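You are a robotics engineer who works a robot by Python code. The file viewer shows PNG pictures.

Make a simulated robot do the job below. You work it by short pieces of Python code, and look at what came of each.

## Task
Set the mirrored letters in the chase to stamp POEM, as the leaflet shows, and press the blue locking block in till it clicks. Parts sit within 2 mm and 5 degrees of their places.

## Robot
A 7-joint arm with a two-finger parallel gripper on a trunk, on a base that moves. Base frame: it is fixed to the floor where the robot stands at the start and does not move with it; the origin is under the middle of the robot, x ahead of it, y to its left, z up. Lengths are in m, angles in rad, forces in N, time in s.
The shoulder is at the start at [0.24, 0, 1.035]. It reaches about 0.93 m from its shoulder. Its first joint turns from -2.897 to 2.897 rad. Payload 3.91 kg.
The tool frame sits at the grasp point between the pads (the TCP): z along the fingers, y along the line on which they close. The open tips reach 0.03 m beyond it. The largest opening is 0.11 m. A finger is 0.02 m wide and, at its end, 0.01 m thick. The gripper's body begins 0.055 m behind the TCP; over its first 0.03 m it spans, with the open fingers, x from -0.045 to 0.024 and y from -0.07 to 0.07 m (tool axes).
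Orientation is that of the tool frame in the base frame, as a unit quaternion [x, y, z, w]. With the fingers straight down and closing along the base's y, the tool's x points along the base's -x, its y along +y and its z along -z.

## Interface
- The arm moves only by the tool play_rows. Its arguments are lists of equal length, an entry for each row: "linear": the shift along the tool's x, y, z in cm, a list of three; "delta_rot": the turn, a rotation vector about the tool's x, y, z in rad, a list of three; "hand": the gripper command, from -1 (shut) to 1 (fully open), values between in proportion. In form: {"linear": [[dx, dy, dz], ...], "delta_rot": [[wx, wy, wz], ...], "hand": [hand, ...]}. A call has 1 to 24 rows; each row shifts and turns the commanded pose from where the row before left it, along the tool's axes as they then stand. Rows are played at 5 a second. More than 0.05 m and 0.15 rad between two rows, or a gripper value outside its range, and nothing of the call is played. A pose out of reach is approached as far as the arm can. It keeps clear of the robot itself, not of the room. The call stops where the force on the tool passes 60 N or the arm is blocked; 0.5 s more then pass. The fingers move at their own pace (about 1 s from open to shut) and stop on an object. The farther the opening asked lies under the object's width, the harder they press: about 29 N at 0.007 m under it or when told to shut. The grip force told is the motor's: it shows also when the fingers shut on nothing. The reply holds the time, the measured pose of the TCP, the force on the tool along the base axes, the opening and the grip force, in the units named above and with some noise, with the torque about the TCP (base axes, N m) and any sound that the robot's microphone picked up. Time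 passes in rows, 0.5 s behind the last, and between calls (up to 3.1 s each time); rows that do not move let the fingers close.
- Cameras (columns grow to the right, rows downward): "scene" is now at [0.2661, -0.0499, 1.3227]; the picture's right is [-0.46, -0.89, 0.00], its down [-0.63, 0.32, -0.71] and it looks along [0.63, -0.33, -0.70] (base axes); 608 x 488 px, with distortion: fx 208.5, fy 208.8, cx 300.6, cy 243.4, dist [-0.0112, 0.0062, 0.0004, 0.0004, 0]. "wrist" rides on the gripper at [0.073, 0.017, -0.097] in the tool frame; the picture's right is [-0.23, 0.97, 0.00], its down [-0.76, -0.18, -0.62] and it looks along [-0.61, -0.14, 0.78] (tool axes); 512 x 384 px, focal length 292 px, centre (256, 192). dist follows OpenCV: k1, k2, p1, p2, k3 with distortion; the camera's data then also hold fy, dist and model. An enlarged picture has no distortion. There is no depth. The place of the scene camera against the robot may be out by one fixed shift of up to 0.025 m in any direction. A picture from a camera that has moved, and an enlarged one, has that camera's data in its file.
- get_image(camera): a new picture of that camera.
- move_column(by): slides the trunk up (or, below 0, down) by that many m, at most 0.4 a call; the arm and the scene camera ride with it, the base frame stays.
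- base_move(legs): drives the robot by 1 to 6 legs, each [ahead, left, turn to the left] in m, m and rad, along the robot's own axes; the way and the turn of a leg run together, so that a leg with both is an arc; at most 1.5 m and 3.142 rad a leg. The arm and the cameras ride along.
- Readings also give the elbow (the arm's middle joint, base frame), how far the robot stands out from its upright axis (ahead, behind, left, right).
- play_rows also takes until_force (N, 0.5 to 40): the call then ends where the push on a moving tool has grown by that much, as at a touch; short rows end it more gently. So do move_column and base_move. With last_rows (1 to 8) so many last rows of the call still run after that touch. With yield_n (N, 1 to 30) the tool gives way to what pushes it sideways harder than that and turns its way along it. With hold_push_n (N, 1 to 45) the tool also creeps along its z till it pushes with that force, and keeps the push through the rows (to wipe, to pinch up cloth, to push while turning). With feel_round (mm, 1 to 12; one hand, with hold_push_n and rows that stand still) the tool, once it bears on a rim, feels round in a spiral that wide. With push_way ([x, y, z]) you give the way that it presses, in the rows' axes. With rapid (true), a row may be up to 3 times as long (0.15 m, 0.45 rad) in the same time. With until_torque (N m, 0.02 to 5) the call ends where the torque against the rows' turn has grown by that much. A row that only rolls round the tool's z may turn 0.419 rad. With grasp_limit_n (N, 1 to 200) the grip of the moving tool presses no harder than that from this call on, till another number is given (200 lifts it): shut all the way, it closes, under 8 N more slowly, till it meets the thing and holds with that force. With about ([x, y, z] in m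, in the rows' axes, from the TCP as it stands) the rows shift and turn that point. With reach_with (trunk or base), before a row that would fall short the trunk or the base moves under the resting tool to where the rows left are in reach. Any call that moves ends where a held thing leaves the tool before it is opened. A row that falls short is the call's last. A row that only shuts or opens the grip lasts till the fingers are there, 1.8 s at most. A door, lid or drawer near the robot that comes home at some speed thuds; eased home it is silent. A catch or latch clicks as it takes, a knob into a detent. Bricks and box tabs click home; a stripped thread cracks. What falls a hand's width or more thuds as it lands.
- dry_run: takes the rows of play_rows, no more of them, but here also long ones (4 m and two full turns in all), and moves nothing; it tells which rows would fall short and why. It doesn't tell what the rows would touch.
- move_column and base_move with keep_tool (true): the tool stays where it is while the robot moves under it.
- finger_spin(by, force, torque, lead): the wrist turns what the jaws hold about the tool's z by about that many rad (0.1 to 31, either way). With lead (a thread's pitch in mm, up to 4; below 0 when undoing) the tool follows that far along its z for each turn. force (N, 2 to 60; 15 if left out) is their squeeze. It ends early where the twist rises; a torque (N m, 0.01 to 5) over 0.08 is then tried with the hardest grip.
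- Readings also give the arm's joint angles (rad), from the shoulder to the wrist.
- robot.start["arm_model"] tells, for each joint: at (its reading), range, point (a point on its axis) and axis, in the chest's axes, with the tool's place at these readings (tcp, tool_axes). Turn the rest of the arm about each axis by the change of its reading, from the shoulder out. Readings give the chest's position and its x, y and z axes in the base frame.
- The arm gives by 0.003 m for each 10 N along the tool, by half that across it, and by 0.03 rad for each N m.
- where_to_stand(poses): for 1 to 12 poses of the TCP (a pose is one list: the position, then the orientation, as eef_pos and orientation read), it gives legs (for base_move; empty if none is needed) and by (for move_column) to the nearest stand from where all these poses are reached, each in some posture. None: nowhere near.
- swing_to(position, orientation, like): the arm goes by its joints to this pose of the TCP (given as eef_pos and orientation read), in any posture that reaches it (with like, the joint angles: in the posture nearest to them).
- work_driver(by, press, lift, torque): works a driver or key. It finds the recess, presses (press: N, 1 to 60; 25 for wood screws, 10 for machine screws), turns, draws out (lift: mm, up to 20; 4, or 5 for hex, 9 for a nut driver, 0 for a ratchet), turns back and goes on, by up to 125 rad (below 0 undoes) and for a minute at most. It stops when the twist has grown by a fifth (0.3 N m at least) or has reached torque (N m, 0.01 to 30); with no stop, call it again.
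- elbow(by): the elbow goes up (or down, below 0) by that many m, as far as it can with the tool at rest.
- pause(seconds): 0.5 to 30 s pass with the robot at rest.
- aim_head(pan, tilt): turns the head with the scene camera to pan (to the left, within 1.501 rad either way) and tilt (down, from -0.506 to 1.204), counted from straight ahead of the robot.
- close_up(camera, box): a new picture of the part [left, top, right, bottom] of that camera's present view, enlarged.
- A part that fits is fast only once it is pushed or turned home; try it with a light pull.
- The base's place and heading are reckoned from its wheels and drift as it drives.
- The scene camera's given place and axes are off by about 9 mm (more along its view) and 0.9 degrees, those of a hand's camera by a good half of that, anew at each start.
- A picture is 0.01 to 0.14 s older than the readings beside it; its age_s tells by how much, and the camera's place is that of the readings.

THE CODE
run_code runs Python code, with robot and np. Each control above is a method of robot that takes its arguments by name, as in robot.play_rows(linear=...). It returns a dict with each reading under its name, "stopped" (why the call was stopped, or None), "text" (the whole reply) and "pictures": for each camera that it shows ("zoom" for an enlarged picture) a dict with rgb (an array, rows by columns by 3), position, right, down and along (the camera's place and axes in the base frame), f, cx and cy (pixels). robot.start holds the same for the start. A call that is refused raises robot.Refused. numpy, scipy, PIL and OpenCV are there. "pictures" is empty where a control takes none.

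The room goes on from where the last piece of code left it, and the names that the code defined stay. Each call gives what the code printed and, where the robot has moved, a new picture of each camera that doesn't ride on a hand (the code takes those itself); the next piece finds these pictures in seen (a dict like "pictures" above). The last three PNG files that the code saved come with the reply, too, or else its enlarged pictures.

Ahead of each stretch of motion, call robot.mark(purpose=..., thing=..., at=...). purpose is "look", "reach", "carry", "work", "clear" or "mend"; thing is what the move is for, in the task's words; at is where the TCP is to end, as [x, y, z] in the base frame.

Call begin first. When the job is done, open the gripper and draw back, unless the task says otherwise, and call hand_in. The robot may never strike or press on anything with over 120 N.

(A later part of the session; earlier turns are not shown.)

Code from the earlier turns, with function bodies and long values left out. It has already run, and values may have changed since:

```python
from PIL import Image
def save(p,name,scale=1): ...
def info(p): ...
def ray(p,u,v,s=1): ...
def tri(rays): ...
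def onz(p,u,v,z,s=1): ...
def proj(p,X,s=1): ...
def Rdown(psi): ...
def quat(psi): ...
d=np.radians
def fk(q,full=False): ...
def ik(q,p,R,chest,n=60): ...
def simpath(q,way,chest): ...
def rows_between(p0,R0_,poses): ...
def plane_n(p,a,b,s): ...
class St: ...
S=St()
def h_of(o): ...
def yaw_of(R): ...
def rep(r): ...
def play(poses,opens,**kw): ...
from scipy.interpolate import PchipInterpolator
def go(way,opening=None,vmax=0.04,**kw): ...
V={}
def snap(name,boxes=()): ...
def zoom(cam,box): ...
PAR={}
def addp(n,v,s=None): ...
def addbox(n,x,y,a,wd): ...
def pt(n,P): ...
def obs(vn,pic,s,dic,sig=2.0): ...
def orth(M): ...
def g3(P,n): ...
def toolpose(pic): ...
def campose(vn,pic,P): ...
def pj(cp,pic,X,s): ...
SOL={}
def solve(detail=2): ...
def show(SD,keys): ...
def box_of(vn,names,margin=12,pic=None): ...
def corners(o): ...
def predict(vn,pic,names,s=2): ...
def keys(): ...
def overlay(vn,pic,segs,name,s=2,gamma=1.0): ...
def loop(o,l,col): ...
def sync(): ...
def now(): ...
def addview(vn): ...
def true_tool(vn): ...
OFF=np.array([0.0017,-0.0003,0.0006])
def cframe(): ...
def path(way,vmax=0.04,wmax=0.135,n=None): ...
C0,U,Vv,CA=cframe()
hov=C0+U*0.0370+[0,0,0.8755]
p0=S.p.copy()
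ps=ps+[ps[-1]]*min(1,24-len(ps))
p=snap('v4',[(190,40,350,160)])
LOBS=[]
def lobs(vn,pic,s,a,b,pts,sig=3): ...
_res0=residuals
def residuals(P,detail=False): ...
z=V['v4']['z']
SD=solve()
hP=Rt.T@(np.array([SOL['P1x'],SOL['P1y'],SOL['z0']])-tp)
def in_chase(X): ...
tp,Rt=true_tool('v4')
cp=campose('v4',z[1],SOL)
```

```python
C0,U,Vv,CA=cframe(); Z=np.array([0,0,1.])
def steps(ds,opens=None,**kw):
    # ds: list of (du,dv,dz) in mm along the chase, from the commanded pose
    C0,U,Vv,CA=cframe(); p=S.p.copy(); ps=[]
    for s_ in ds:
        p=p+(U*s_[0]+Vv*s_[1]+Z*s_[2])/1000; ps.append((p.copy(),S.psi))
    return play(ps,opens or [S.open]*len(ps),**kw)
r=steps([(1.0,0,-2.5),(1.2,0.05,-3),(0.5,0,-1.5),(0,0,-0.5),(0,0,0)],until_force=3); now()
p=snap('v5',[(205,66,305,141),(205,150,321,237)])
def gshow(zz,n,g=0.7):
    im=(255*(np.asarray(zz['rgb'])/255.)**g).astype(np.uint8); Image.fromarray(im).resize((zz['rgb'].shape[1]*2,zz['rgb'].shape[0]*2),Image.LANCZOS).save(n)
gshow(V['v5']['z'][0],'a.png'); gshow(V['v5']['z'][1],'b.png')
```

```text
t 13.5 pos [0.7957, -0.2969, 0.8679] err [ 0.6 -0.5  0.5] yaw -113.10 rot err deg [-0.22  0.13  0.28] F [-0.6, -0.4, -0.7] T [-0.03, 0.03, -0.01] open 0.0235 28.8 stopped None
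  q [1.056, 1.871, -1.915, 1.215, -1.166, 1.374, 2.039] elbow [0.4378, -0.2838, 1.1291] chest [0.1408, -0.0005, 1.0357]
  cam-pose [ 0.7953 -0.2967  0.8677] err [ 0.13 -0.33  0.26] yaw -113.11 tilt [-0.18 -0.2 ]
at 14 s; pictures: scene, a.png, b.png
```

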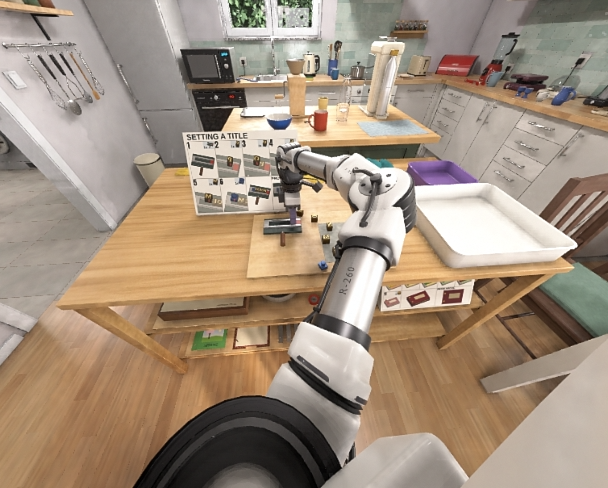

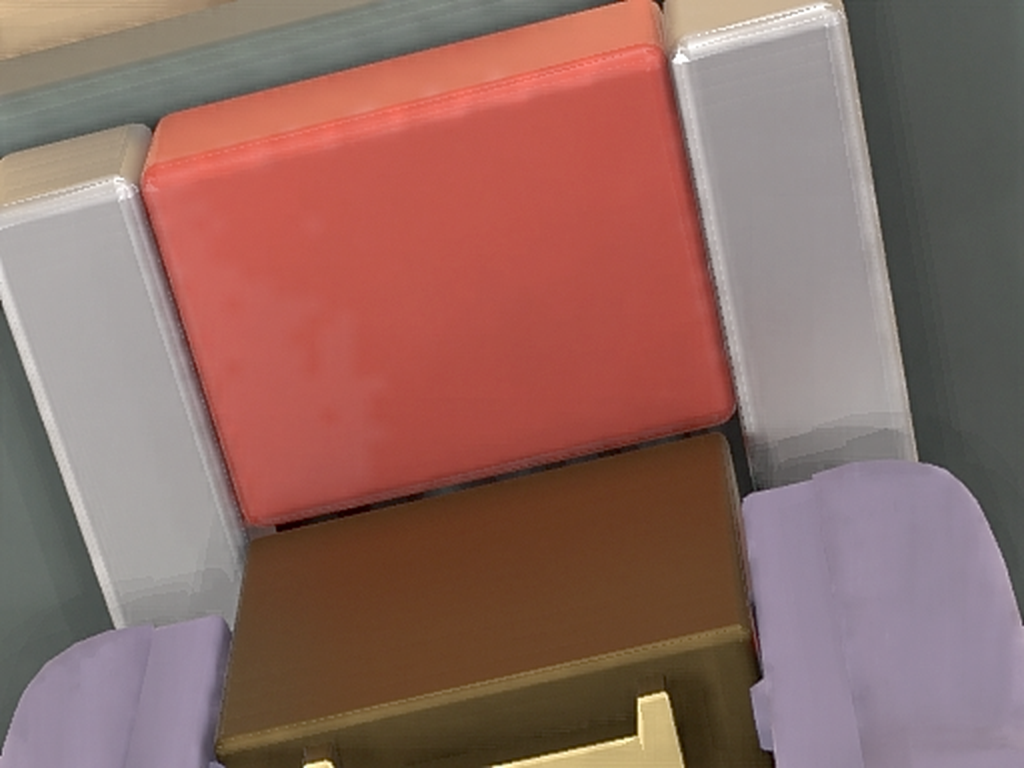

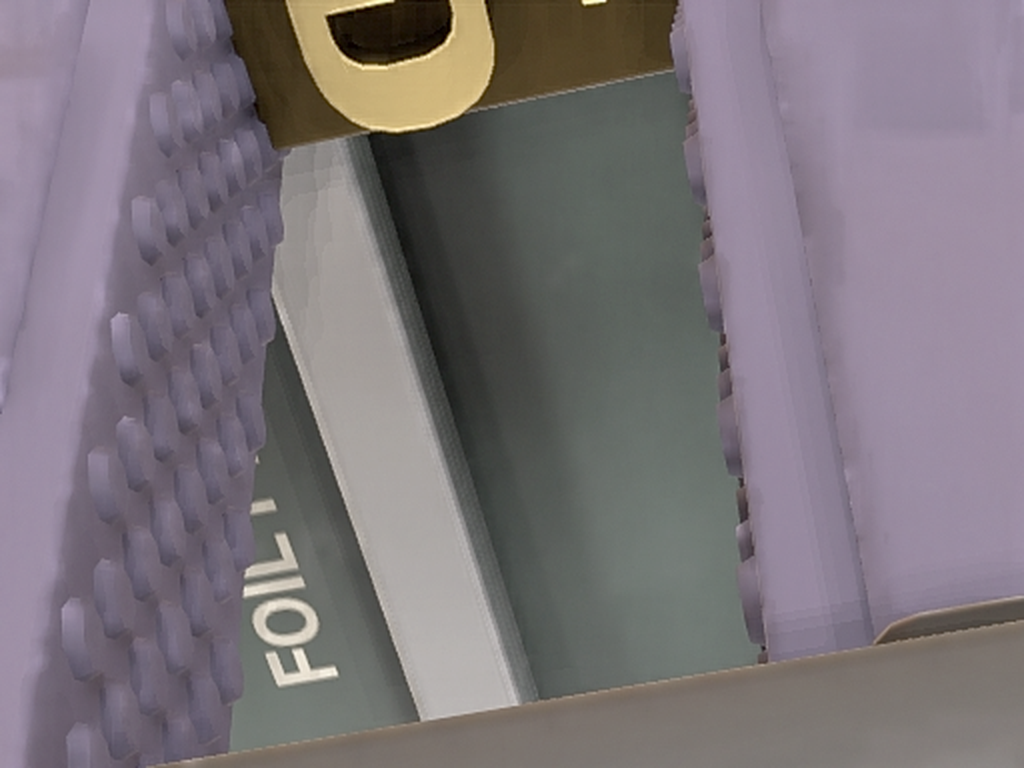

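```python
z=V['v5']['z']
lobs('v5',z[0],2,'C.tnl','C.tnr',[(673,70),(737,410),(753,492)])
lobs('v5',z[0],2,'C.onl','C.onr',[(851,50),(919,460)])
lobs('v5',z[0],2,'C.ofl','C.ofr',[(0,283),(114,626)],4)
lobs('v5',z[0],2,'C.tnr','C.tfr',[(270,526),(720,424)],4)
lobs('v5',z[0],2,'C.tfl','C.tfr',[(143,190),(245,520)],5)
lobs('v5',z[1],2,'C.ofl','C.ofr',[(273,305),(420,719)])
lobs('v5',z[1],2,'C.bfl','C.bfr',[(368,136),(541,700)])
obs('v5',z[0],2,{'C.onr':(846,17)},5)
SD=solve(); show(SD,[k for k in keys() if k[0] in 'Cz']); show(SD,[n for n in PAR if n[:2]=='v5'])
tp,Rt=true_tool('v3'); hP=Rt.T@(np.array([SOL['P1x'],SOL['P1y'],SOL['z0']])-tp)
tp,Rt=true_tool('v5'); print('P foot: from stop, across, over rail',in_chase(tp+Rt@hP),'yaw rel',yaw_of(Rt)-np.degrees(SOL['Ca']))
cp=campose('v5',z[0],SOL)
for sy in(-1,1): print(pj(cp,z[0],tp+Rt@(hP+[SOL['Pw']/2,sy*SOL['D']/2,0]),2))
```

```text
v0 B.knob [6.6 2.3]
v0 R.tnl [-5.5 -0.4]
v0 M.bfl [0.6 4.1]
s1 M.tnl [ 6.7 -1. ]
rms 0.5559835066844787
z0 807.73±0.94; zm 1.20±0.21; Cx 811.72±0.52; Cy -259.81±0.48; Ca -113.30±0.14; Cw 98.86±0.36; Cd 24.57±0.13; Cz 19.72±0.49; Cf 12.16±0.60; Crw 8.02±0.08; Cel 17.50±0.33; Cer 17.25±0.18
v5r0 -0.00±0.10; v5t0 0.68±0.51; v5r1 -0.01±0.10; v5t1 -0.33±0.53; v5r2 -0.02±0.09; v5t2 0.29±0.57
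P foot: from stop, across, over rail [7.58 0.36 1.44] yaw rel 0.17446241511341043
[248.7324 540.3608]
[723.2698 432.8576]
at 14 s; pictures: none, as the robot has not moved
```

```python
r=steps([(-1.2,-0.35,-0.2),(0,0,-0.7),(0,0,-1),(0,0,-1),(0,0,-1.5),(0.2,0,-1.5),(0.2,0,-1.3),(0,0,-1),(0,0,-0.7),(0,0,-0.6),(0,0,-0.5)],until_force=3); print(r['text']); now()
p=snap('v6',[(205,72,315,155),(205,150,321,237)])
gshow(V['v6']['z'][0],'a.png')
tp,Rt=true_tool('v5'); tp6,Rt6=toolpose(p); print(in_chase(tp6+g3(SOL,'v5t')+Rt6@hP))
sz=zoom('scene',(270,208,305,236)); gshow(sz,'b.png')
```

```text
t 16.2 pos [0.796, -0.2958, 0.8605] err [ 0.9 -0.3  3.1] yaw -113.10 rot err deg [-0.22  0.13  0.28] F [1.4, -0.6, 0.9] T [-0.02, 0.02, -0.03] open 0.0235 28.4 stopped stopped in row 11: the force on the tool changed by as much as was asked; the commanded pose now lies on the row's line, as far along as the tool got
  q [1.056, 1.862, -1.922, 1.222, -1.173, 1.36, 2.044] elbow [0.4417, -0.2867, 1.1281] chest [0.1408, -0.0005, 1.0356]
clock: 16.2
eef_pos: [0.796, -0.2958, 0.8605]
orientation: [-0.551, 0.834, -0.001, -0.002]
wrist_force: [1.4, -0.6, 0.9]
ft_torque: [-0.02, 0.02, -0.03]
opening: 0.0235
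grip_force: 28.4
joint angles: [1.056, 1.862, -1.922, 1.222, -1.173, 1.36, 2.044]
elbow: [0.4417, -0.2867, 1.1281]
joints allow a turn about the tool's z of: [1.222, -5.061]
trunk travel left (down, up): [-0.551, 0.131]
robot x, y, heading: [0.0005, -0.001, -0.001]
stands out: [0.857, 0.34, 0.34, 0.382]
chest position: [0.1408, -0.0005, 1.0356]
chest axes: [[1.0, 0.0, 0.0], [0.0, 1.0, 0.0], [0.0, 0.0, 1.0]]
head pan, tilt: [-0.48, 0.782]
stopped in row 11: the force on the tool changed by as much as was asked; the commanded pose now lies on the row's line, as far along as the tool got
  cam-pose [ 0.7959 -0.2966  0.8599] err [ 0.78 -1.12  2.47] yaw -113.19 tilt [-0.15 -0.11]
[ 7.97  0.9  -6.35]
at 16 s; pictures: scene, a.png, b.png
```

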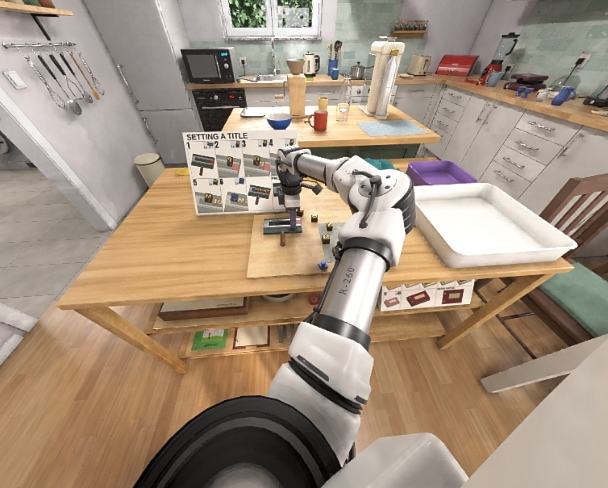

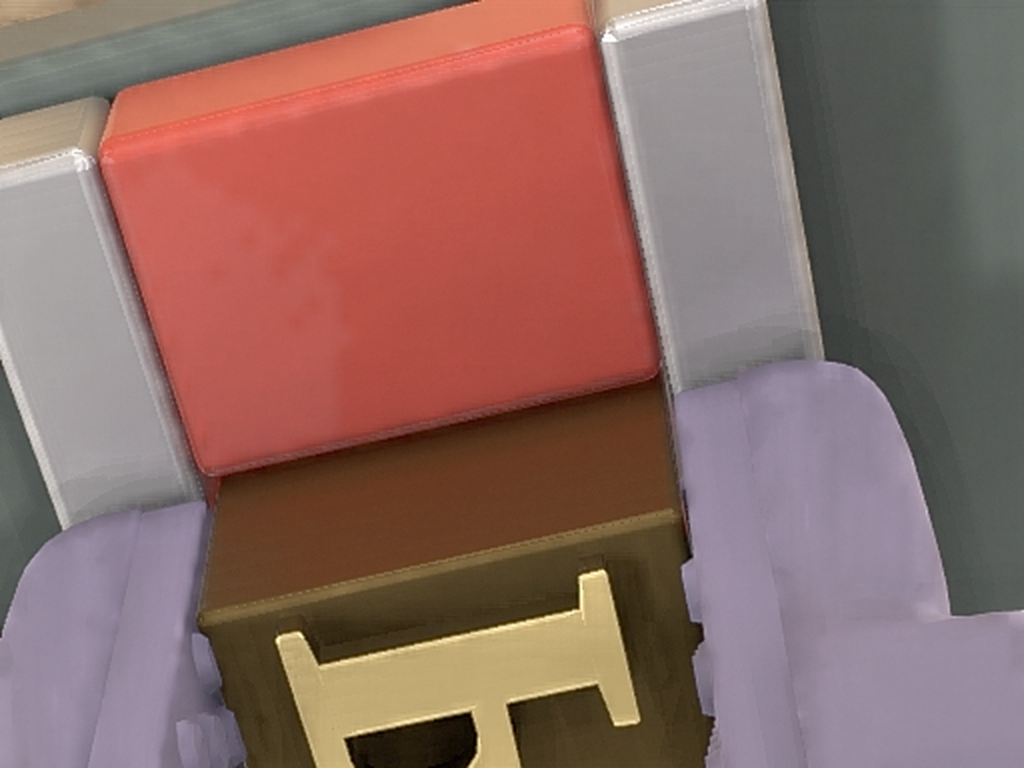

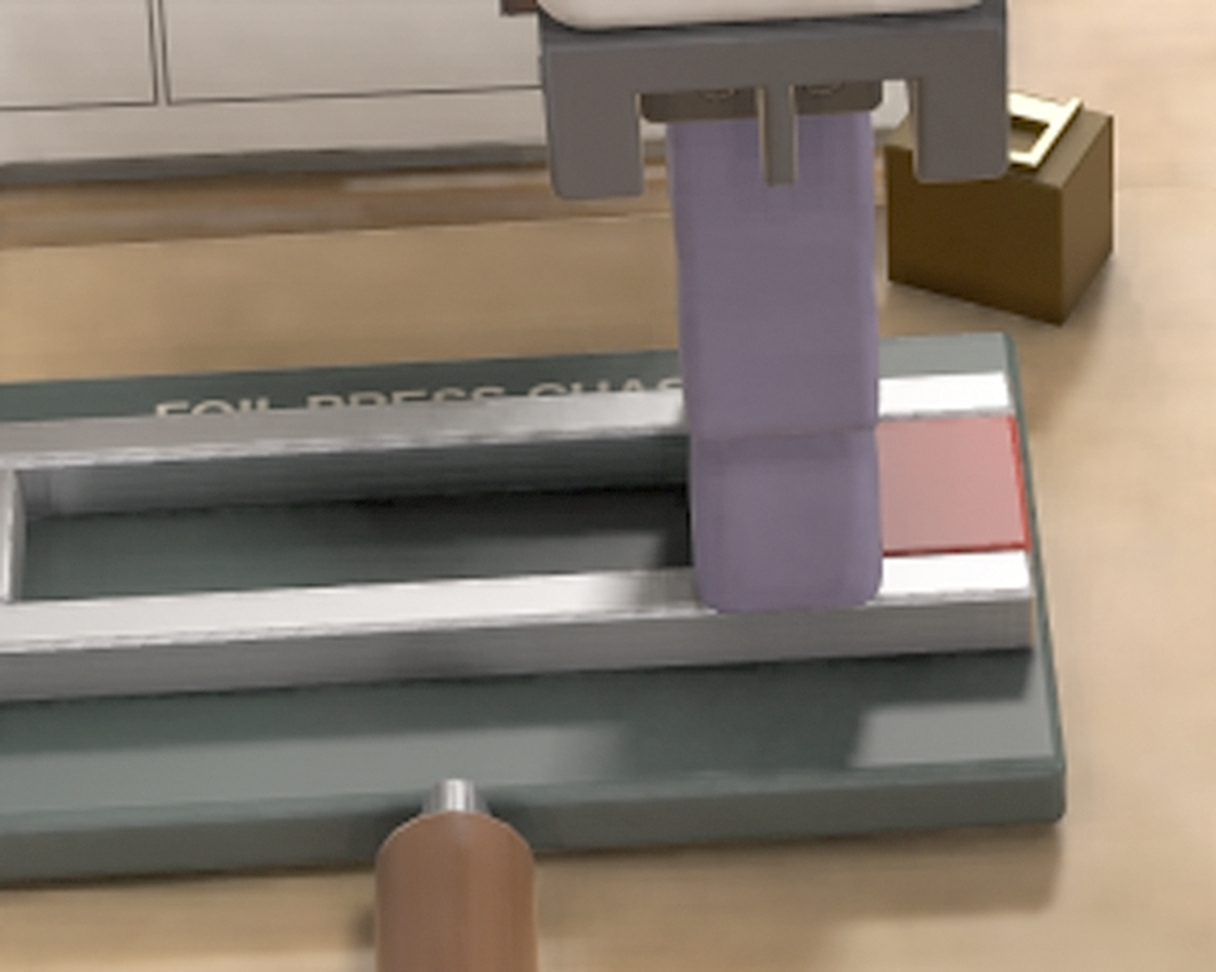

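```python
z=V['v6']['z']
lobs('v6',z[0],2,'C.tnl','C.tnr',[(602,45),(661,360)])
lobs('v6',z[0],2,'C.onl','C.onr',[(769,30),(824,358)])
lobs('v6',z[0],2,'C.ofl','C.ofr',[(0,361),(61,528)],4)
lobs('v6',z[0],2,'C.tnr','C.tfr',[(225,476),(645,382)],4)
lobs('v6',z[0],2,'C.tfl','C.tfr',[(100,160),(198,468)],5)
obs('v6',z[0],2,{'C.onr':(763,0)},6)
SD=solve(); show(SD,[k for k in keys() if k[0] in 'Cz']); show(SD,[n for n in PAR if n[:2]=='v6'])
tp,Rt=true_tool('v3'); hP=Rt.T@(np.array([SOL['P1x'],SOL['P1y'],SOL['z0']])-tp)
tp,Rt=true_tool('v6'); print('P foot: from stop, across, over rail',in_chase(tp+Rt@hP),'yaw rel',yaw_of(Rt)-np.degrees(SOL['Ca']))
cp=campose('v6',z[0],SOL)
for sy in(-1,1): print(pj(cp,z[0],tp+Rt@(hP+[SOL['Pw']/2,sy*SOL['D']/2,-SOL['H']]),2))
```

```text
v0 B.knob [6.6 2.3]
v0 R.tnl [-5.5 -0.4]
v0 M.bfl [0.6 4.1]
s1 M.tnl [ 6.7 -1. ]
rms 0.5526315028428653
z0 807.68±0.92; zm 1.20±0.21; Cx 811.84±0.46; Cy -259.89±0.44; Ca -113.31±0.14; Cw 98.92±0.35; Cd 24.59±0.12; Cz 19.69±0.49; Cf 12.08±0.59; Crw 8.00±0.07; Cel 17.50±0.33; Cer 17.22±0.16
v6r0 0.00±0.10; v6t0 -0.27±0.44; v6r1 0.00±0.10; v6t1 0.21±0.46; v6r2 0.01±0.10; v6t2 0.15±0.54
P foot: from stop, across, over rail [ 8.15 -0.32 -6.44] yaw rel 0.12716245717464858
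[196.4745 619.9315]
[680.0375 515.2496]
at 16 s; pictures: none, as the robot has not moved
```

```python
S.p[2]=0.8598
robot.mark(purpose='clear',thing='letter P',at=(S.p+[0,0,0.025]).tolist())
r=steps([(0,0,0),(0,0,4),(0,0,10),(0,0,11)],opens=[0.034,0.034,0.034,0.036]); now()
p=snap('v7',[(200,40,330,138)]); gshow(V['v7']['z'][0],'a.png')
OFF=np.array([0.0008,0.0,0.0004])
yO=np.degrees(SOL['Oa'])+90
gO=np.array([SOL['Ox'],SOL['Oy'],SOL['z0']+0.0405])+Rdown(d(yO))[:,0]*0.0025
robot.mark(purpose='reach',thing='letter O',at=gO.tolist())
ps=path([((S.p+gO)/2*[1,1,0]+[0,0,0.892],-70),(gO-OFF+[0,0,0.026],yO)],vmax=0.03); ps+=[ps[-1]]
r=play(ps,[0.040]*len(ps)); now()
p=snap('v8'); V['v8']['z']=[zoom('wrist',box_of('v8',corners('O')))]; gshow(V['v8']['z'][0],'b.png'); save(p,'c.png',2); predict('v8',V['v8']['z'][0],corners('O'))
```

```text
t 18.1 pos [0.796, -0.2962, 0.8857] err [ 0.9 -0.7  0.9] yaw -113.51 rot err deg [-0.13  0.19 -0.13] F [0.6, 0.6, 0.1] T [-0.02, 0.03, 0.0] open 0.0358 0.1 stopped None
  q [1.058, 1.894, -1.902, 1.208, -1.15, 1.396, 2.042] elbow [0.4385, -0.2836, 1.1369] chest [0.1408, -0.0005, 1.0357]
  cam-pose [ 0.7956 -0.2968  0.8849] err [ 0.43 -1.28  0.1 ] yaw -113.66 tilt [-0.12 -0.11]
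t 21.0 pos [0.79, -0.3836, 0.8748] err [ 1.3 -0.7  1. ] yaw -28.82 rot err deg [ 0.11 -0.03  0.1 ] F [0.4, 0.6, 0.3] T [0.02, 0.0, -0.01] open 0.0399 0.0 stopped None
  q [1.075, 1.763, -1.803, 0.955, -1.278, 1.496, 0.351] elbow [0.4383, -0.2971, 1.0972] chest [0.1408, -0.0005, 1.0357]
  cam-pose [ 0.7908 -0.3836  0.8748] err [ 2.12 -0.71  1.03] yaw -28.94 tilt [0.04 0.17]
{'O.tnl': (356, 651), 'O.tnr': (766, 566), 'O.tfl': (269, 370), 'O.tfr': (707, 272), 'O.bnl': (369, 480), 'O.bnr': (743, 399), 'O.bfl': (292, 215), 'O.bfr': (687, 123)}
at 21 s; pictures: scene, a.png, b.png, c.png
```

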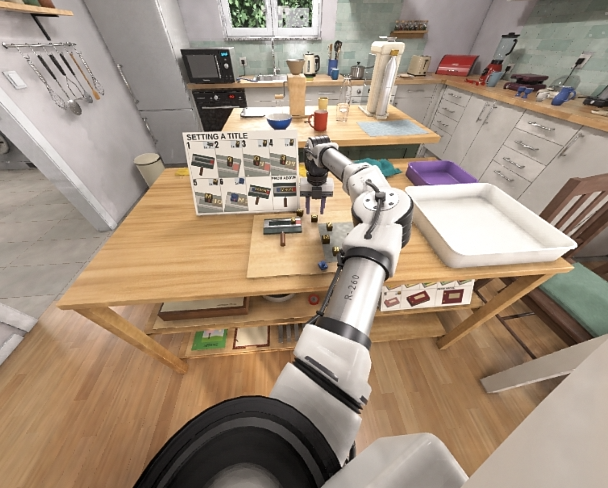

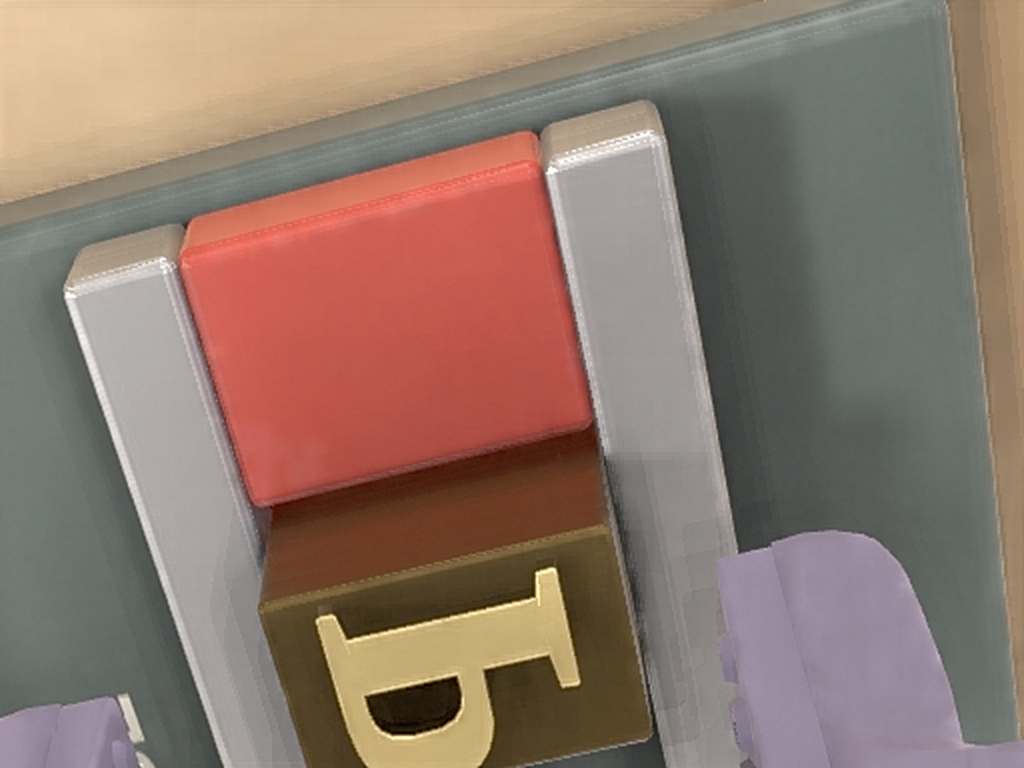

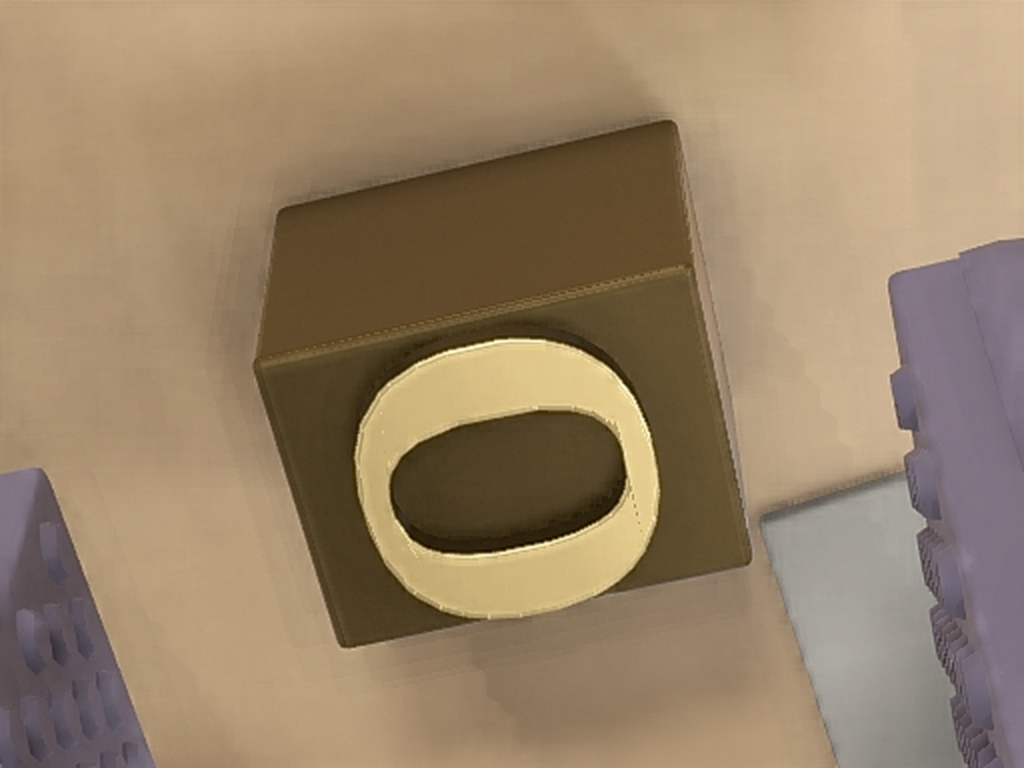

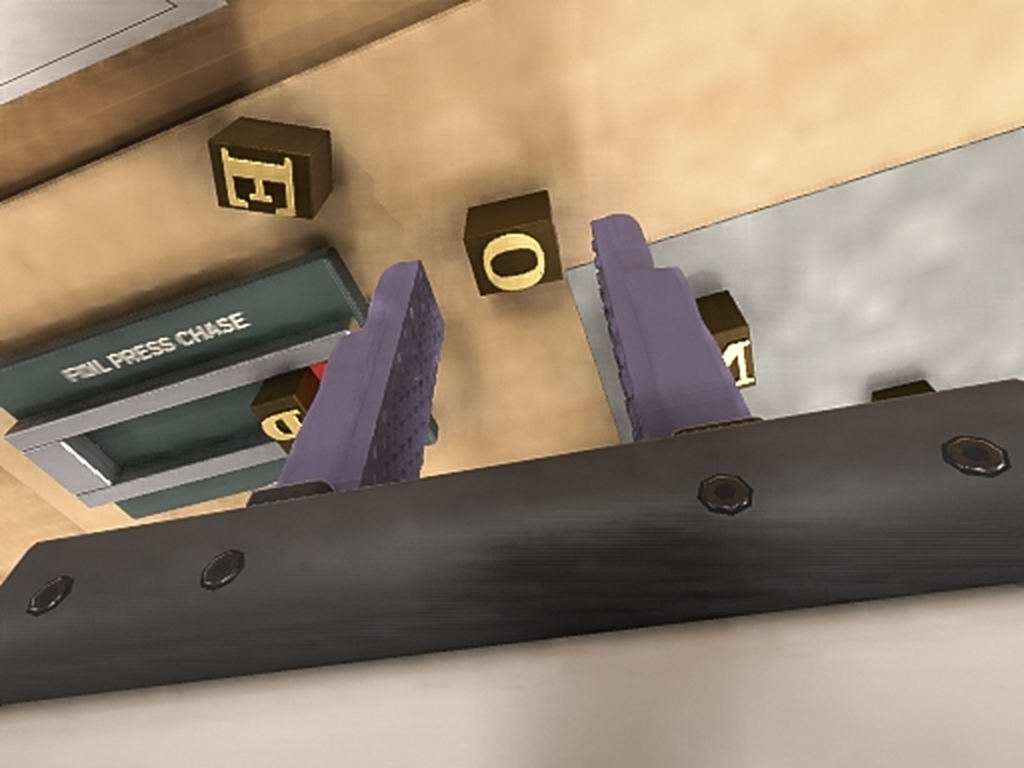

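```python
_pt0=pt
def pt(n,P):
    X=_pt0(n,P); o=n.split('.')[0]
    if o[-1]=='2': X=X+[0,0,P['Cf']+P.get(o+'z',0)]
    if o=='M1': X=X+[0,0,P['zm']]
    return X
z=V['v7']['z']
lobs('v7',z[0],2,'C.tnl','C.tnr',[(545,175),(593,420),(665,767)])
lobs('v7',z[0],2,'C.onl','C.onr',[(668,150),(738,552)])
lobs('v7',z[0],2,'C.ofl','C.ofr',[(66,305),(222,767)],4)
lobs('v7',z[0],2,'C.tnr','C.tfr',[(275,507),(580,432)],4)
lobs('v7',z[0],2,'C.tfl','C.tfr',[(180,265),(251,500)],5)
obs('v7',z[0],2,{'C.onr':(664,131),'C.ofr':(62,294)},4)
addbox('P2',0.796,-0.297,-113.3,0.0155); PAR['P2w']=[0.01552,0.00015]
obs('v7',z[0],2,{'P2.tfr':(259,606),'P2.tnr':(606,527),'P2.tnl':(652,740)},3)
obs('v8',V['v8']['z'][0],2,{'O.tnl':(342,649),'O.tnr':(752,564),'O.tfl':(254,364),'O.tfr':(692,266),'O.bfl':(278,210),'O.bfr':(676,118),'pt.matfl':(760,517)},3)
SD=solve(); show(SD,[k for k in keys() if k[0] in 'CzOh' or k[:2]=='P2']); show(SD,[n for n in PAR if n[:2] in('v7','v8')])
print('P2',in_chase([SOL['P2x'],SOL['P2y'],0]))
V['v8']['z'].append(zoom('wrist',(0,150,160,270))); gshow(V['v8']['z'][1],'a.png'); predict('v8',V['v8']['z'][1],['C.tnl','C.tfl','C.bnl','C.bfl','C.onl','C.ofl']+corners('P2'))
tp,Rt=true_tool('v8'); yO=np.degrees(SOL['Oa'])+90
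gO=np.array([SOL['Ox'],SOL['Oy'],SOL['z0']+0.0405])+Rdown(d(yO))[:,0]*0.0025
print('true-cmd',(tp-S.p)*1000,'to go',(gO-tp)*1000,yO)
```

```text
v0 B.knob [6.6 2.4]
v0 R.tnl [-5.5 -0.6]
v1 pt.matfl [0.2 4.2]
s1 M.tnl [ 6.8 -0.9]
rms 0.5564854963519686
hr0 -0.10±0.09; ht0 -5.54±0.39; hr1 -0.18±0.10; ht1 -1.22±0.29; hr2 0.29±0.10; ht2 -0.05±0.77; hf -0.23±1.73; z0 807.51±0.84; zm 0.98±0.19; Ox 787.34±0.45; Oy -381.40±0.44; Oa -119.00±0.29; Ow 23.68±0.15; Od 17.71±0.17; Cx 811.79±0.40; Cy -259.65±0.38; Ca -113.27±0.13; Cw 98.90±0.34; Cd 24.59±0.11; Cz 19.76±0.45; Cf 12.14±0.54; Crw 8.01±0.07; Cel 17.49±0.33; Cer 17.29±0.14; P2x 795.73±0.42; P2y -296.41±0.42; P2a -113.62±0.57; P2w 15.55±0.14
v7r0 -0.01±0.10; v7t0 0.56±0.40; v7r1 -0.00±0.10; v7t1 -0.39±0.40; v7r2 -0.01±0.09; v7t2 0.09±0.55; v8r0 0.01±0.10; v8t0 -0.58±0.55; v8r1 0.02±0.10; v8t1 -0.20±0.49; v8r2 -0.01±0.10; v8t2 0.03±0.67
P2 [   9.34   -0.24 -827.27]
{'C.tnl': (356, 587), 'C.tfl': (190, 442), 'C.bnl': (391, 538), 'C.bfl': (231, 394), 'C.onl': (288, 661), 'C.ofl': (3, 429), 'P2.tnl': (932, 509), 'P2.tnr': (1068, 475), 'P2.tfl': (794, 342), 'P2.tfr': (939, 301), 'P2.bnl': (989, 370), 'P2.bnr': (1115, 336), 'P2.bfl': (867, 207), 'P2.bfr': (1001, 168)}
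true-cmd [ 1.5439 -0.9124  1.0642] to go [ -0.7043   1.1569 -26.838 ] -29.003978592938736
at 21 s; pictures: a.png
```

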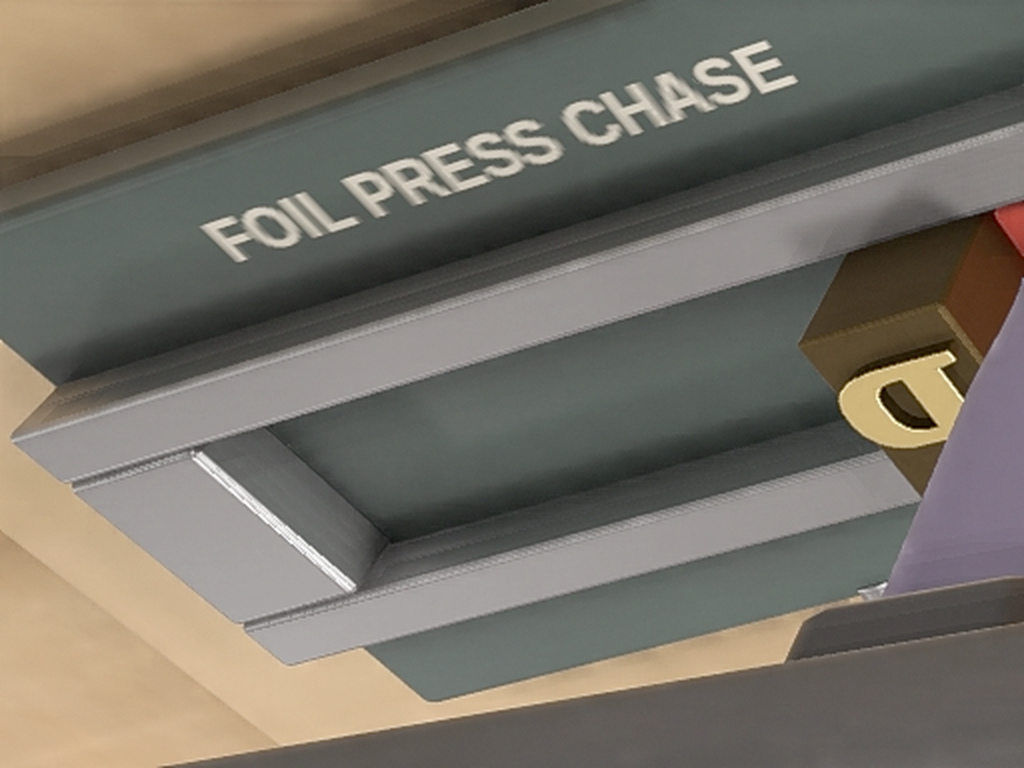

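```python
z=V['v8']['z'][1]
addp('P2z',0,0.001)
obs('v8',z,2,{'P2.tfl':(798,344),'P2.tfr':(942,305),'C.bnl':(391,541),'C.ofl':(7,437),'C.onl':(287,667),'C.tfl':(196,448),'C.tnl':(358,589)},3)
lobs('v8',z,2,'C.tfl','C.tfr',[(270,426),(845,254),(990,212)])
lobs('v8',z,2,'C.onl','C.onr',[(366,646),(918,502)])
SD=solve(); show(SD,[k for k in keys() if k[0] in 'CzOh' or k[:2]=='P2']); show(SD,[n for n in PAR if n[:2] in('v7','v8')])
print('P2',in_chase([SOL['P2x'],SOL['P2y'],0]))
z=V['v7']['z'][0]
overlay('v7',z,loop('C','t',(0,255,0))+loop('P2','t',(0,255,255))+[('P2.tnr','P2.bnr',(0,255,255)),('P2.tfr','P2.bfr',(0,255,255))],'a.png',2.5,0.7)
sz=zoom('scene',(270,208,305,236)); gshow(sz,'b.png')
```

```text
v0 B.knob [6.5 2.4]
v0 R.tnl [-5.5 -0.6]
v1 pt.matfl [0.3 4.2]
s1 M.tnl [ 6.9 -0.9]
rms 0.5585880453443113
hr0 -0.11±0.09; ht0 -5.49±0.38; hr1 -0.19±0.09; ht1 -1.19±0.28; hr2 0.31±0.10; ht2 -0.11±0.76; hf -0.08±1.72; z0 807.37±0.82; zm 0.99±0.19; Ox 787.53±0.41; Oy -381.60±0.41; Oa -119.04±0.29; Ow 23.71±0.14; Od 17.76±0.16; Cx 811.58±0.37; Cy -259.66±0.37; Ca -113.31±0.13; Cw 98.88±0.31; Cd 24.52±0.11; Cz 20.24±0.28; Cf 12.56±0.37; Crw 8.00±0.06; Cel 17.63±0.27; Cer 17.25±0.14; P2x 795.61±0.37; P2y -296.26±0.43; P2a -113.75±0.51; P2w 15.54±0.13; P2z -0.48±0.47
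v7r0 -0.01±0.10; v7t0 0.44±0.38; v7r1 -0.00±0.10; v7t1 -0.28±0.39; v7r2 -0.02±0.09; v7t2 0.02±0.53; v8r0 -0.01±0.09; v8t0 -0.30±0.48; v8r1 0.01±0.10; v8t1 -0.45±0.45; v8r2 -0.02±0.08; v8t2 0.11±0.46
P2 [   9.51   -0.18 -827.6 ]
at 21 s; pictures: a.png, b.png
```

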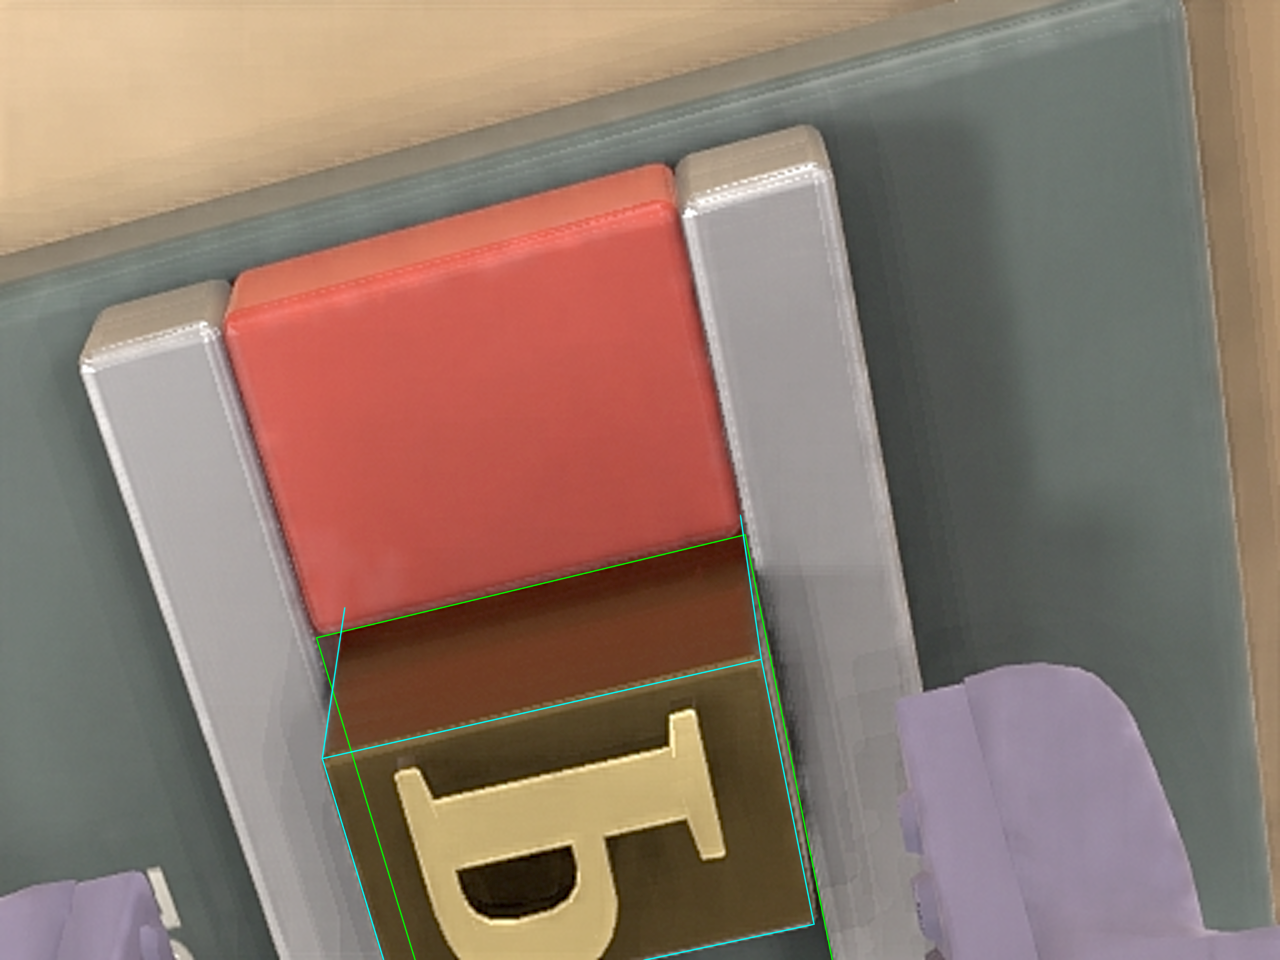

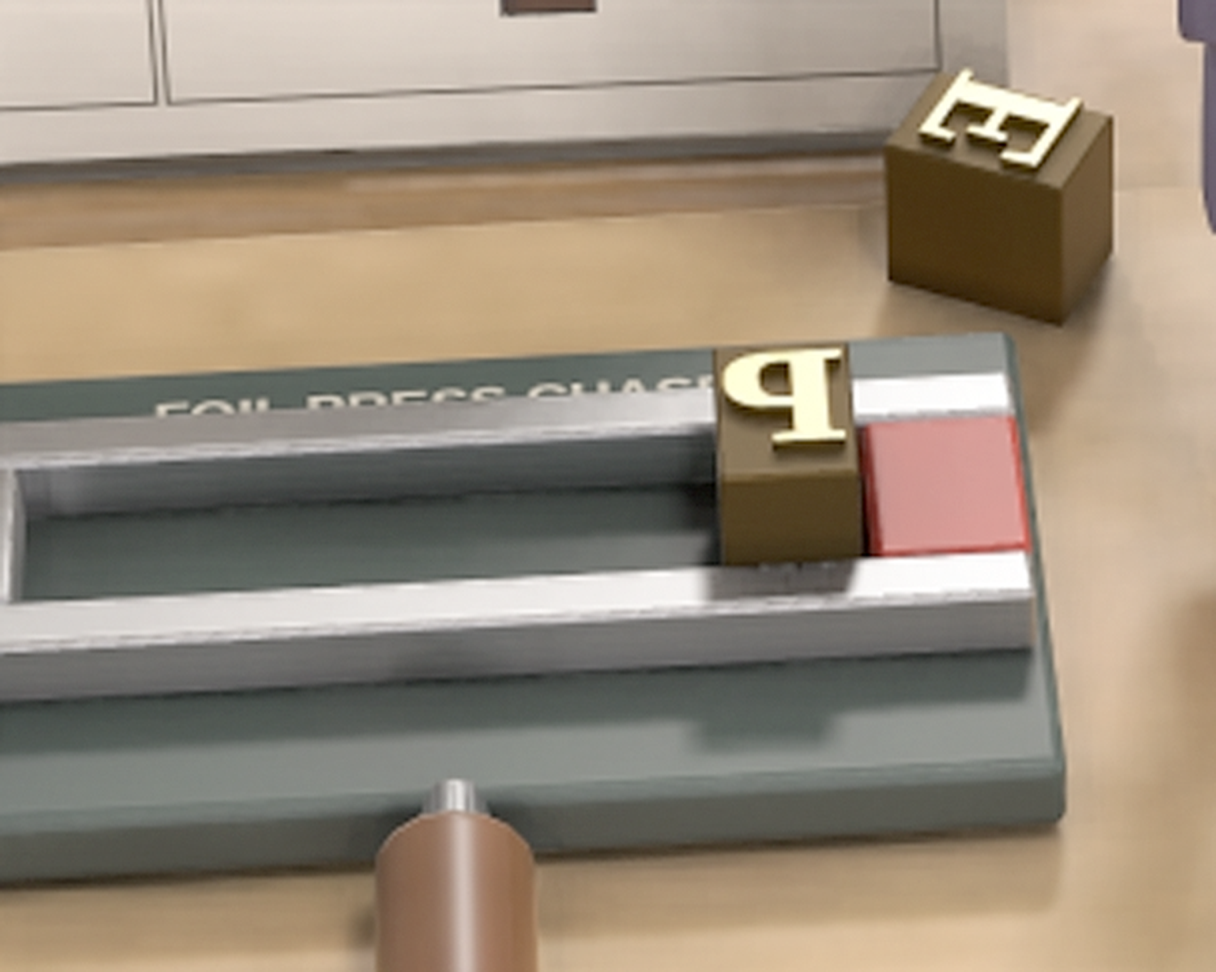

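```python
OFF=np.array([0.0011,-0.0009,0.0007])
yO=np.degrees(SOL['Oa'])+90
gO=np.array([SOL['Ox'],SOL['Oy'],SOL['z0']+0.0410])+Rdown(d(yO))[:,0]*0.0025
robot.mark(purpose='reach',thing='letter O',at=gO.tolist())
ps=path([(gO-OFF,yO)],vmax=0.010)
r=play(ps+[ps[-1]]*3,[0.040]*(len(ps)-1)+[0.036]+[0.016]*3); now()
p=snap('v9',[(200,90,320,180),(55,70,175,160)]); gshow(V['v9']['z'][0],'a.png'); gshow(V['v9']['z'][1],'b.png'); predict('v9',V['v9']['z'][0],corners('O')); predict('v9',V['v9']['z'][1],corners('E'))
```

```text
t 23.0 pos [0.7887, -0.3827, 0.8484] err [ 0.1 -0.8  0.7] yaw -28.82 rot err deg [ 0.11 -0.03  0.22] F [0.6, -0.3, -0.1] T [-0.02, -0.01, 0.03] open 0.023 28.8 stopped None
  q [1.077, 1.73, -1.82, 0.969, -1.295, 1.459, 0.36] elbow [0.4397, -0.2972, 1.0844] chest [0.1408, -0.0005, 1.0357]
  cam-pose [ 0.7891 -0.3844  0.8477] err [ 0.45 -2.53 -0.01] yaw -28.88 tilt [-0.08  0.1 ]
{'O.tnl': (300, 724), 'O.tnr': (706, 646), 'O.tfl': (209, 459), 'O.tfr': (647, 367), 'O.bnl': (318, 534), 'O.bnr': (683, 459), 'O.bfl': (239, 284), 'O.bfr': (628, 198)}
{'E.tnl': (225, 477), 'E.tnr': (698, 540), 'E.tfl': (148, 160), 'E.tfr': (663, 234), 'E.bnl': (396, 313), 'E.bnr': (813, 371), 'E.bfl': (341, 23), 'E.bfr': (791, 89)}
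at 23 s; pictures: scene, a.png, b.png
```

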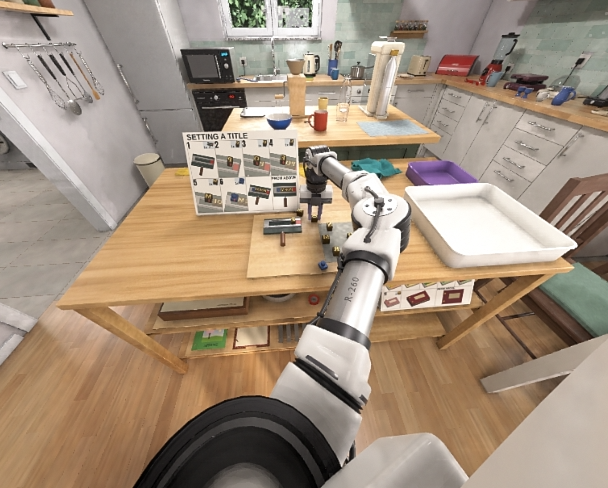

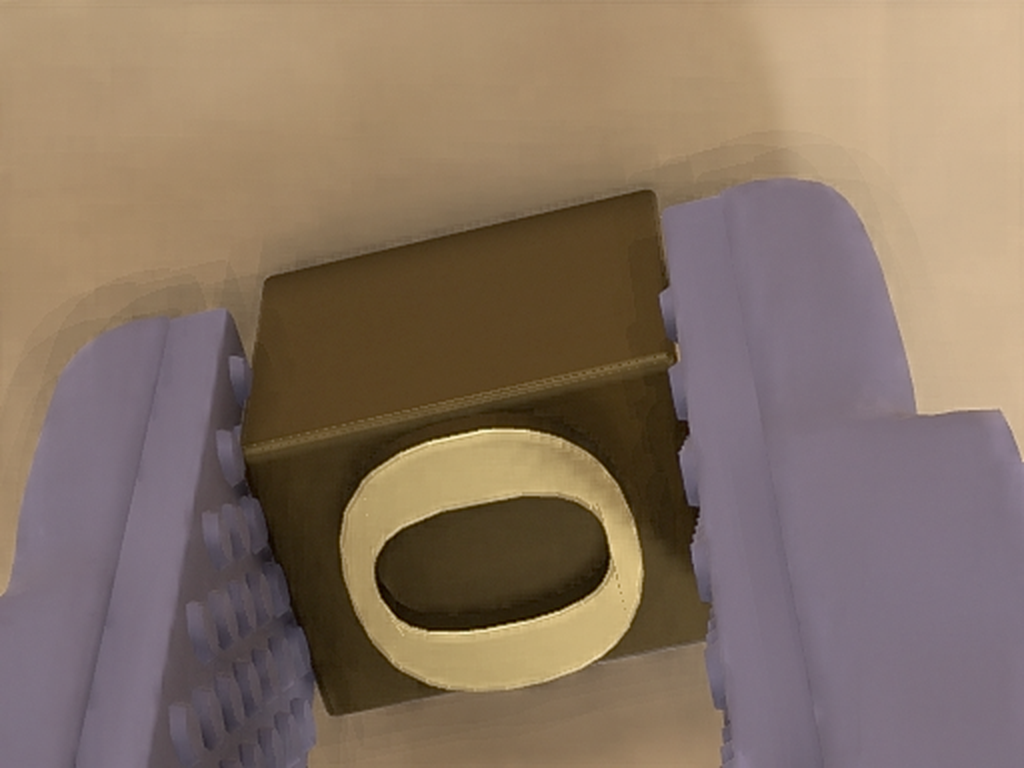

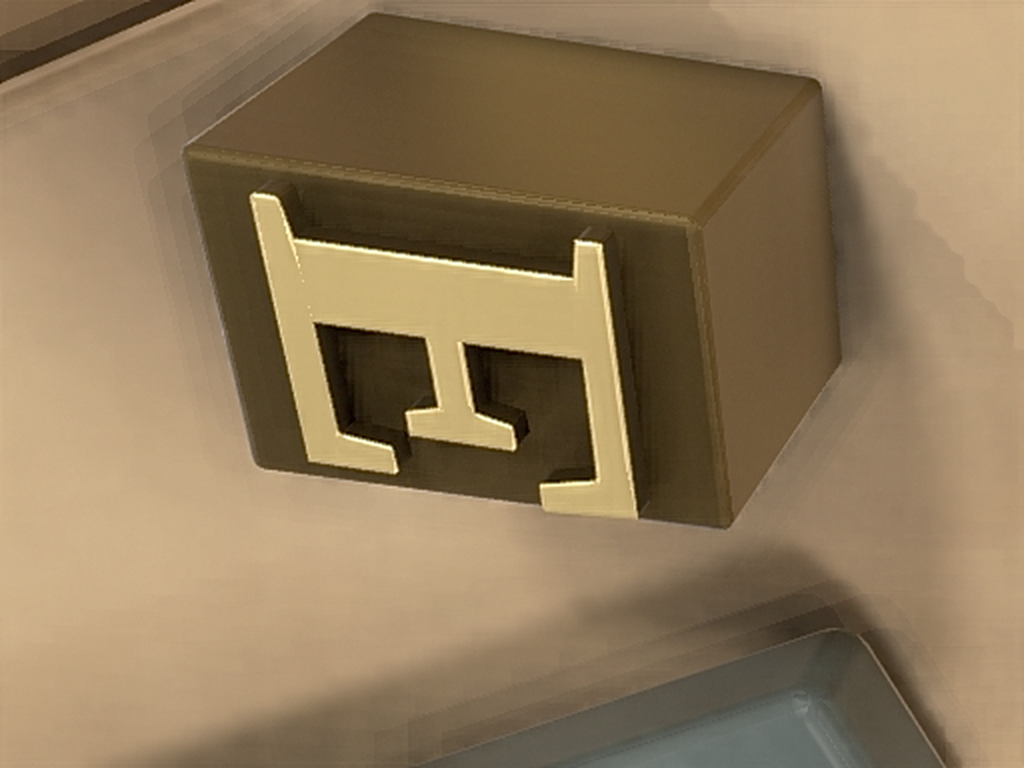

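```python
def addview(vn):
    m=np.zeros(3)
    if vn in V: m=0.5*(np.array(V[vn]['r']['eef_pos'])-toolpose(V[vn]['full'])[0])
    for i in range(3): addp(vn+'r%d'%i,0,d(0.1)); addp(vn+'t%d'%i,m[i],0.0006)
for vn in V: addview(vn)
z=V['v9']['z']
addbox('O1',SOL['Ox'],SOL['Oy'],-119,.0237); PAR['O1w']=[SOL['Ow'],0.00015]; addp('O1d',SOL['Od'],0.00015)
obs('v9',z[0],2,{'O1.tnl':(330,717),'O1.tfl':(241,449),'O1.tfr':(677,355),'O1.bfl':(266,277),'O1.bfr':(654,188)},3)
obs('v9',z[1],2,{'E.tnl':(256,467),'E.tnr':(729,530),'E.tfl':(181,149),'E.tfr':(697,222),'E.bnr':(843,361),'E.bfl':(371,12),'E.bfr':(821,78)},3)
SD=solve(); show(SD,[k for k in keys() if k[0] in 'CzOE' or k[:2]=='P2']); show(SD,[n for n in PAR if n[:2] in('v9',)])
def inhand(vn,o,dz=0):
    tp,Rt=true_tool(vn); h=Rt.T@(np.array([SOL[o+'x'],SOL[o+'y'],SOL['z0']+dz])-tp); print('in hand',h*1000,(np.degrees(SOL[o+'a'])-yaw_of(Rt)+45)%90-45,'true-cmd',(tp-S.p)*1000); return h
hO=inhand('v9','O1'); print('P2',in_chase([SOL['P2x'],SOL['P2y'],0]))
```

```text
v0 B.knob [6.6 2.5]
v0 R.tnl [-5.6 -0.5]
v1 pt.matfl [0.3 4.1]
s1 M.tnl [ 6.9 -1. ]
rms 0.5470842379495383
z0 807.71±0.73; zm 0.98±0.19; Ox 787.44±0.32; Oy -381.68±0.32; Oa -119.06±0.28; Ow 23.70±0.13; Ex 845.00±0.35; Ey -349.71±0.33; Ea -140.86±0.21; Ew 23.57±0.11; Od 17.75±0.15; Ed 16.36±0.10; Cx 811.55±0.29; Cy -259.77±0.30; Ca -113.34±0.12; Cw 98.87±0.29; Cd 24.54±0.10; Cz 20.25±0.26; Cf 12.56±0.36; Crw 8.01±0.06; Cel 17.63±0.26; Cer 17.26±0.14; P2x 795.57±0.29; P2y -296.33±0.36; P2a -113.80±0.51; P2w 15.55±0.13; P2z -0.49±0.46; O1x 787.34±0.38; O1y -381.76±0.36; O1a -118.70±0.38; O1w 23.67±0.12; O1d 17.79±0.13
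v9r0 0.01±0.10; v9t0 0.45±0.37; v9r1 -0.00±0.09; v9t1 1.44±0.39; v9r2 -0.00±0.10; v9t2 0.38±0.42
in hand [-2.4246  0.0152 40.3327] 0.18100359678574307 true-cmd [ 0.9074 -1.0884  0.3752]
P2 [   9.54   -0.19 -827.97]
at 23 s; pictures: none, as the robot has not moved
```

```python
def tcp_for(h,s_from_stop,over_rail,yaw,across=0):
    C0,U,Vv,CA=cframe()
    foot=C0+U*(SOL['Cw']/2-s_from_stop/1000)+Vv*across/1000+Z*(SOL['z0']+SOL['Cz']+over_rail/1000)
    return foot-Rdown(d(yaw))@h
C0,U,Vv,CA=cframe(); YP=CA+180-0.15
OFF=np.array([0.0008,-0.0006,0.0005])
hov=tcp_for(hO,30.0,3.0,YP)
robot.mark(purpose='carry',thing='letter O',at=tcp_for(hO,25.4,-7.7,YP).tolist())
p0=S.p.copy(); top=hov-OFF+[0,0,0.020]
ps=path([(p0+[0.001,0.004,0.036],S.psi+10),((p0+top)/2*[1,1,0]+[0,0,0.898],25),(top,YP)],vmax=0.03,wmax=0.145)
ps+=[(hov-OFF+[0,0,dz],YP) for dz in (0.013,0.006,0.0015,0,0)]
print(len(ps))
r=play(ps,[0.016]*len(ps)); now()
p=snap('v10',[(185,10,345,130),(205,140,321,227)]); save(p,'a.png',2); gshow(V['v10']['z'][0],'b.png'); gshow(V['v10']['z'][1],'c.png')
predict('v10',V['v10']['z'][0],['C.tnl','C.tfl','C.onl','C.ofl']); predict('v10',V['v10']['z'][1],corners('P2')+['C.tnr','C.tfr'])
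```

```text
18
t 26.7 pos [0.8046, -0.2749, 0.871] err [ 0.6 -0.1  0.2] yaw 66.33 rot err deg [ 0.22 -0.13 -0.18] F [-0.1, 0.7, -0.4] T [0.02, 0.0, -0.02] open 0.023 28.5 stopped None
  q [1.063, 1.737, -1.698, 1.225, -1.368, 1.506, -1.012] elbow [0.4463, -0.2961, 1.0912] chest [0.1408, -0.0005, 1.0357]
  cam-pose [ 0.8058 -0.2735  0.8707] err [ 1.8   1.31 -0.14] yaw 66.39 tilt [0.19 0.09]
{'C.tnl': (20, -135), 'C.tfl': (402, -252), 'C.onl': (-228, -459), 'C.ofl': (462, -695)}
{'P2.tnl': (328, 279), 'P2.tnr': (391, 474), 'P2.tfl': (715, 203), 'P2.tfr': (757, 407), 'P2.bnl': (339, 100), 'P2.bnr': (396, 287), 'P2.bfl': (689, 27), 'P2.bfr': (728, 222), 'C.tnr': (398, 378), 'C.tfr': (753, 307)}
at 27 s; pictures: scene, a.png, b.png, c.png
```

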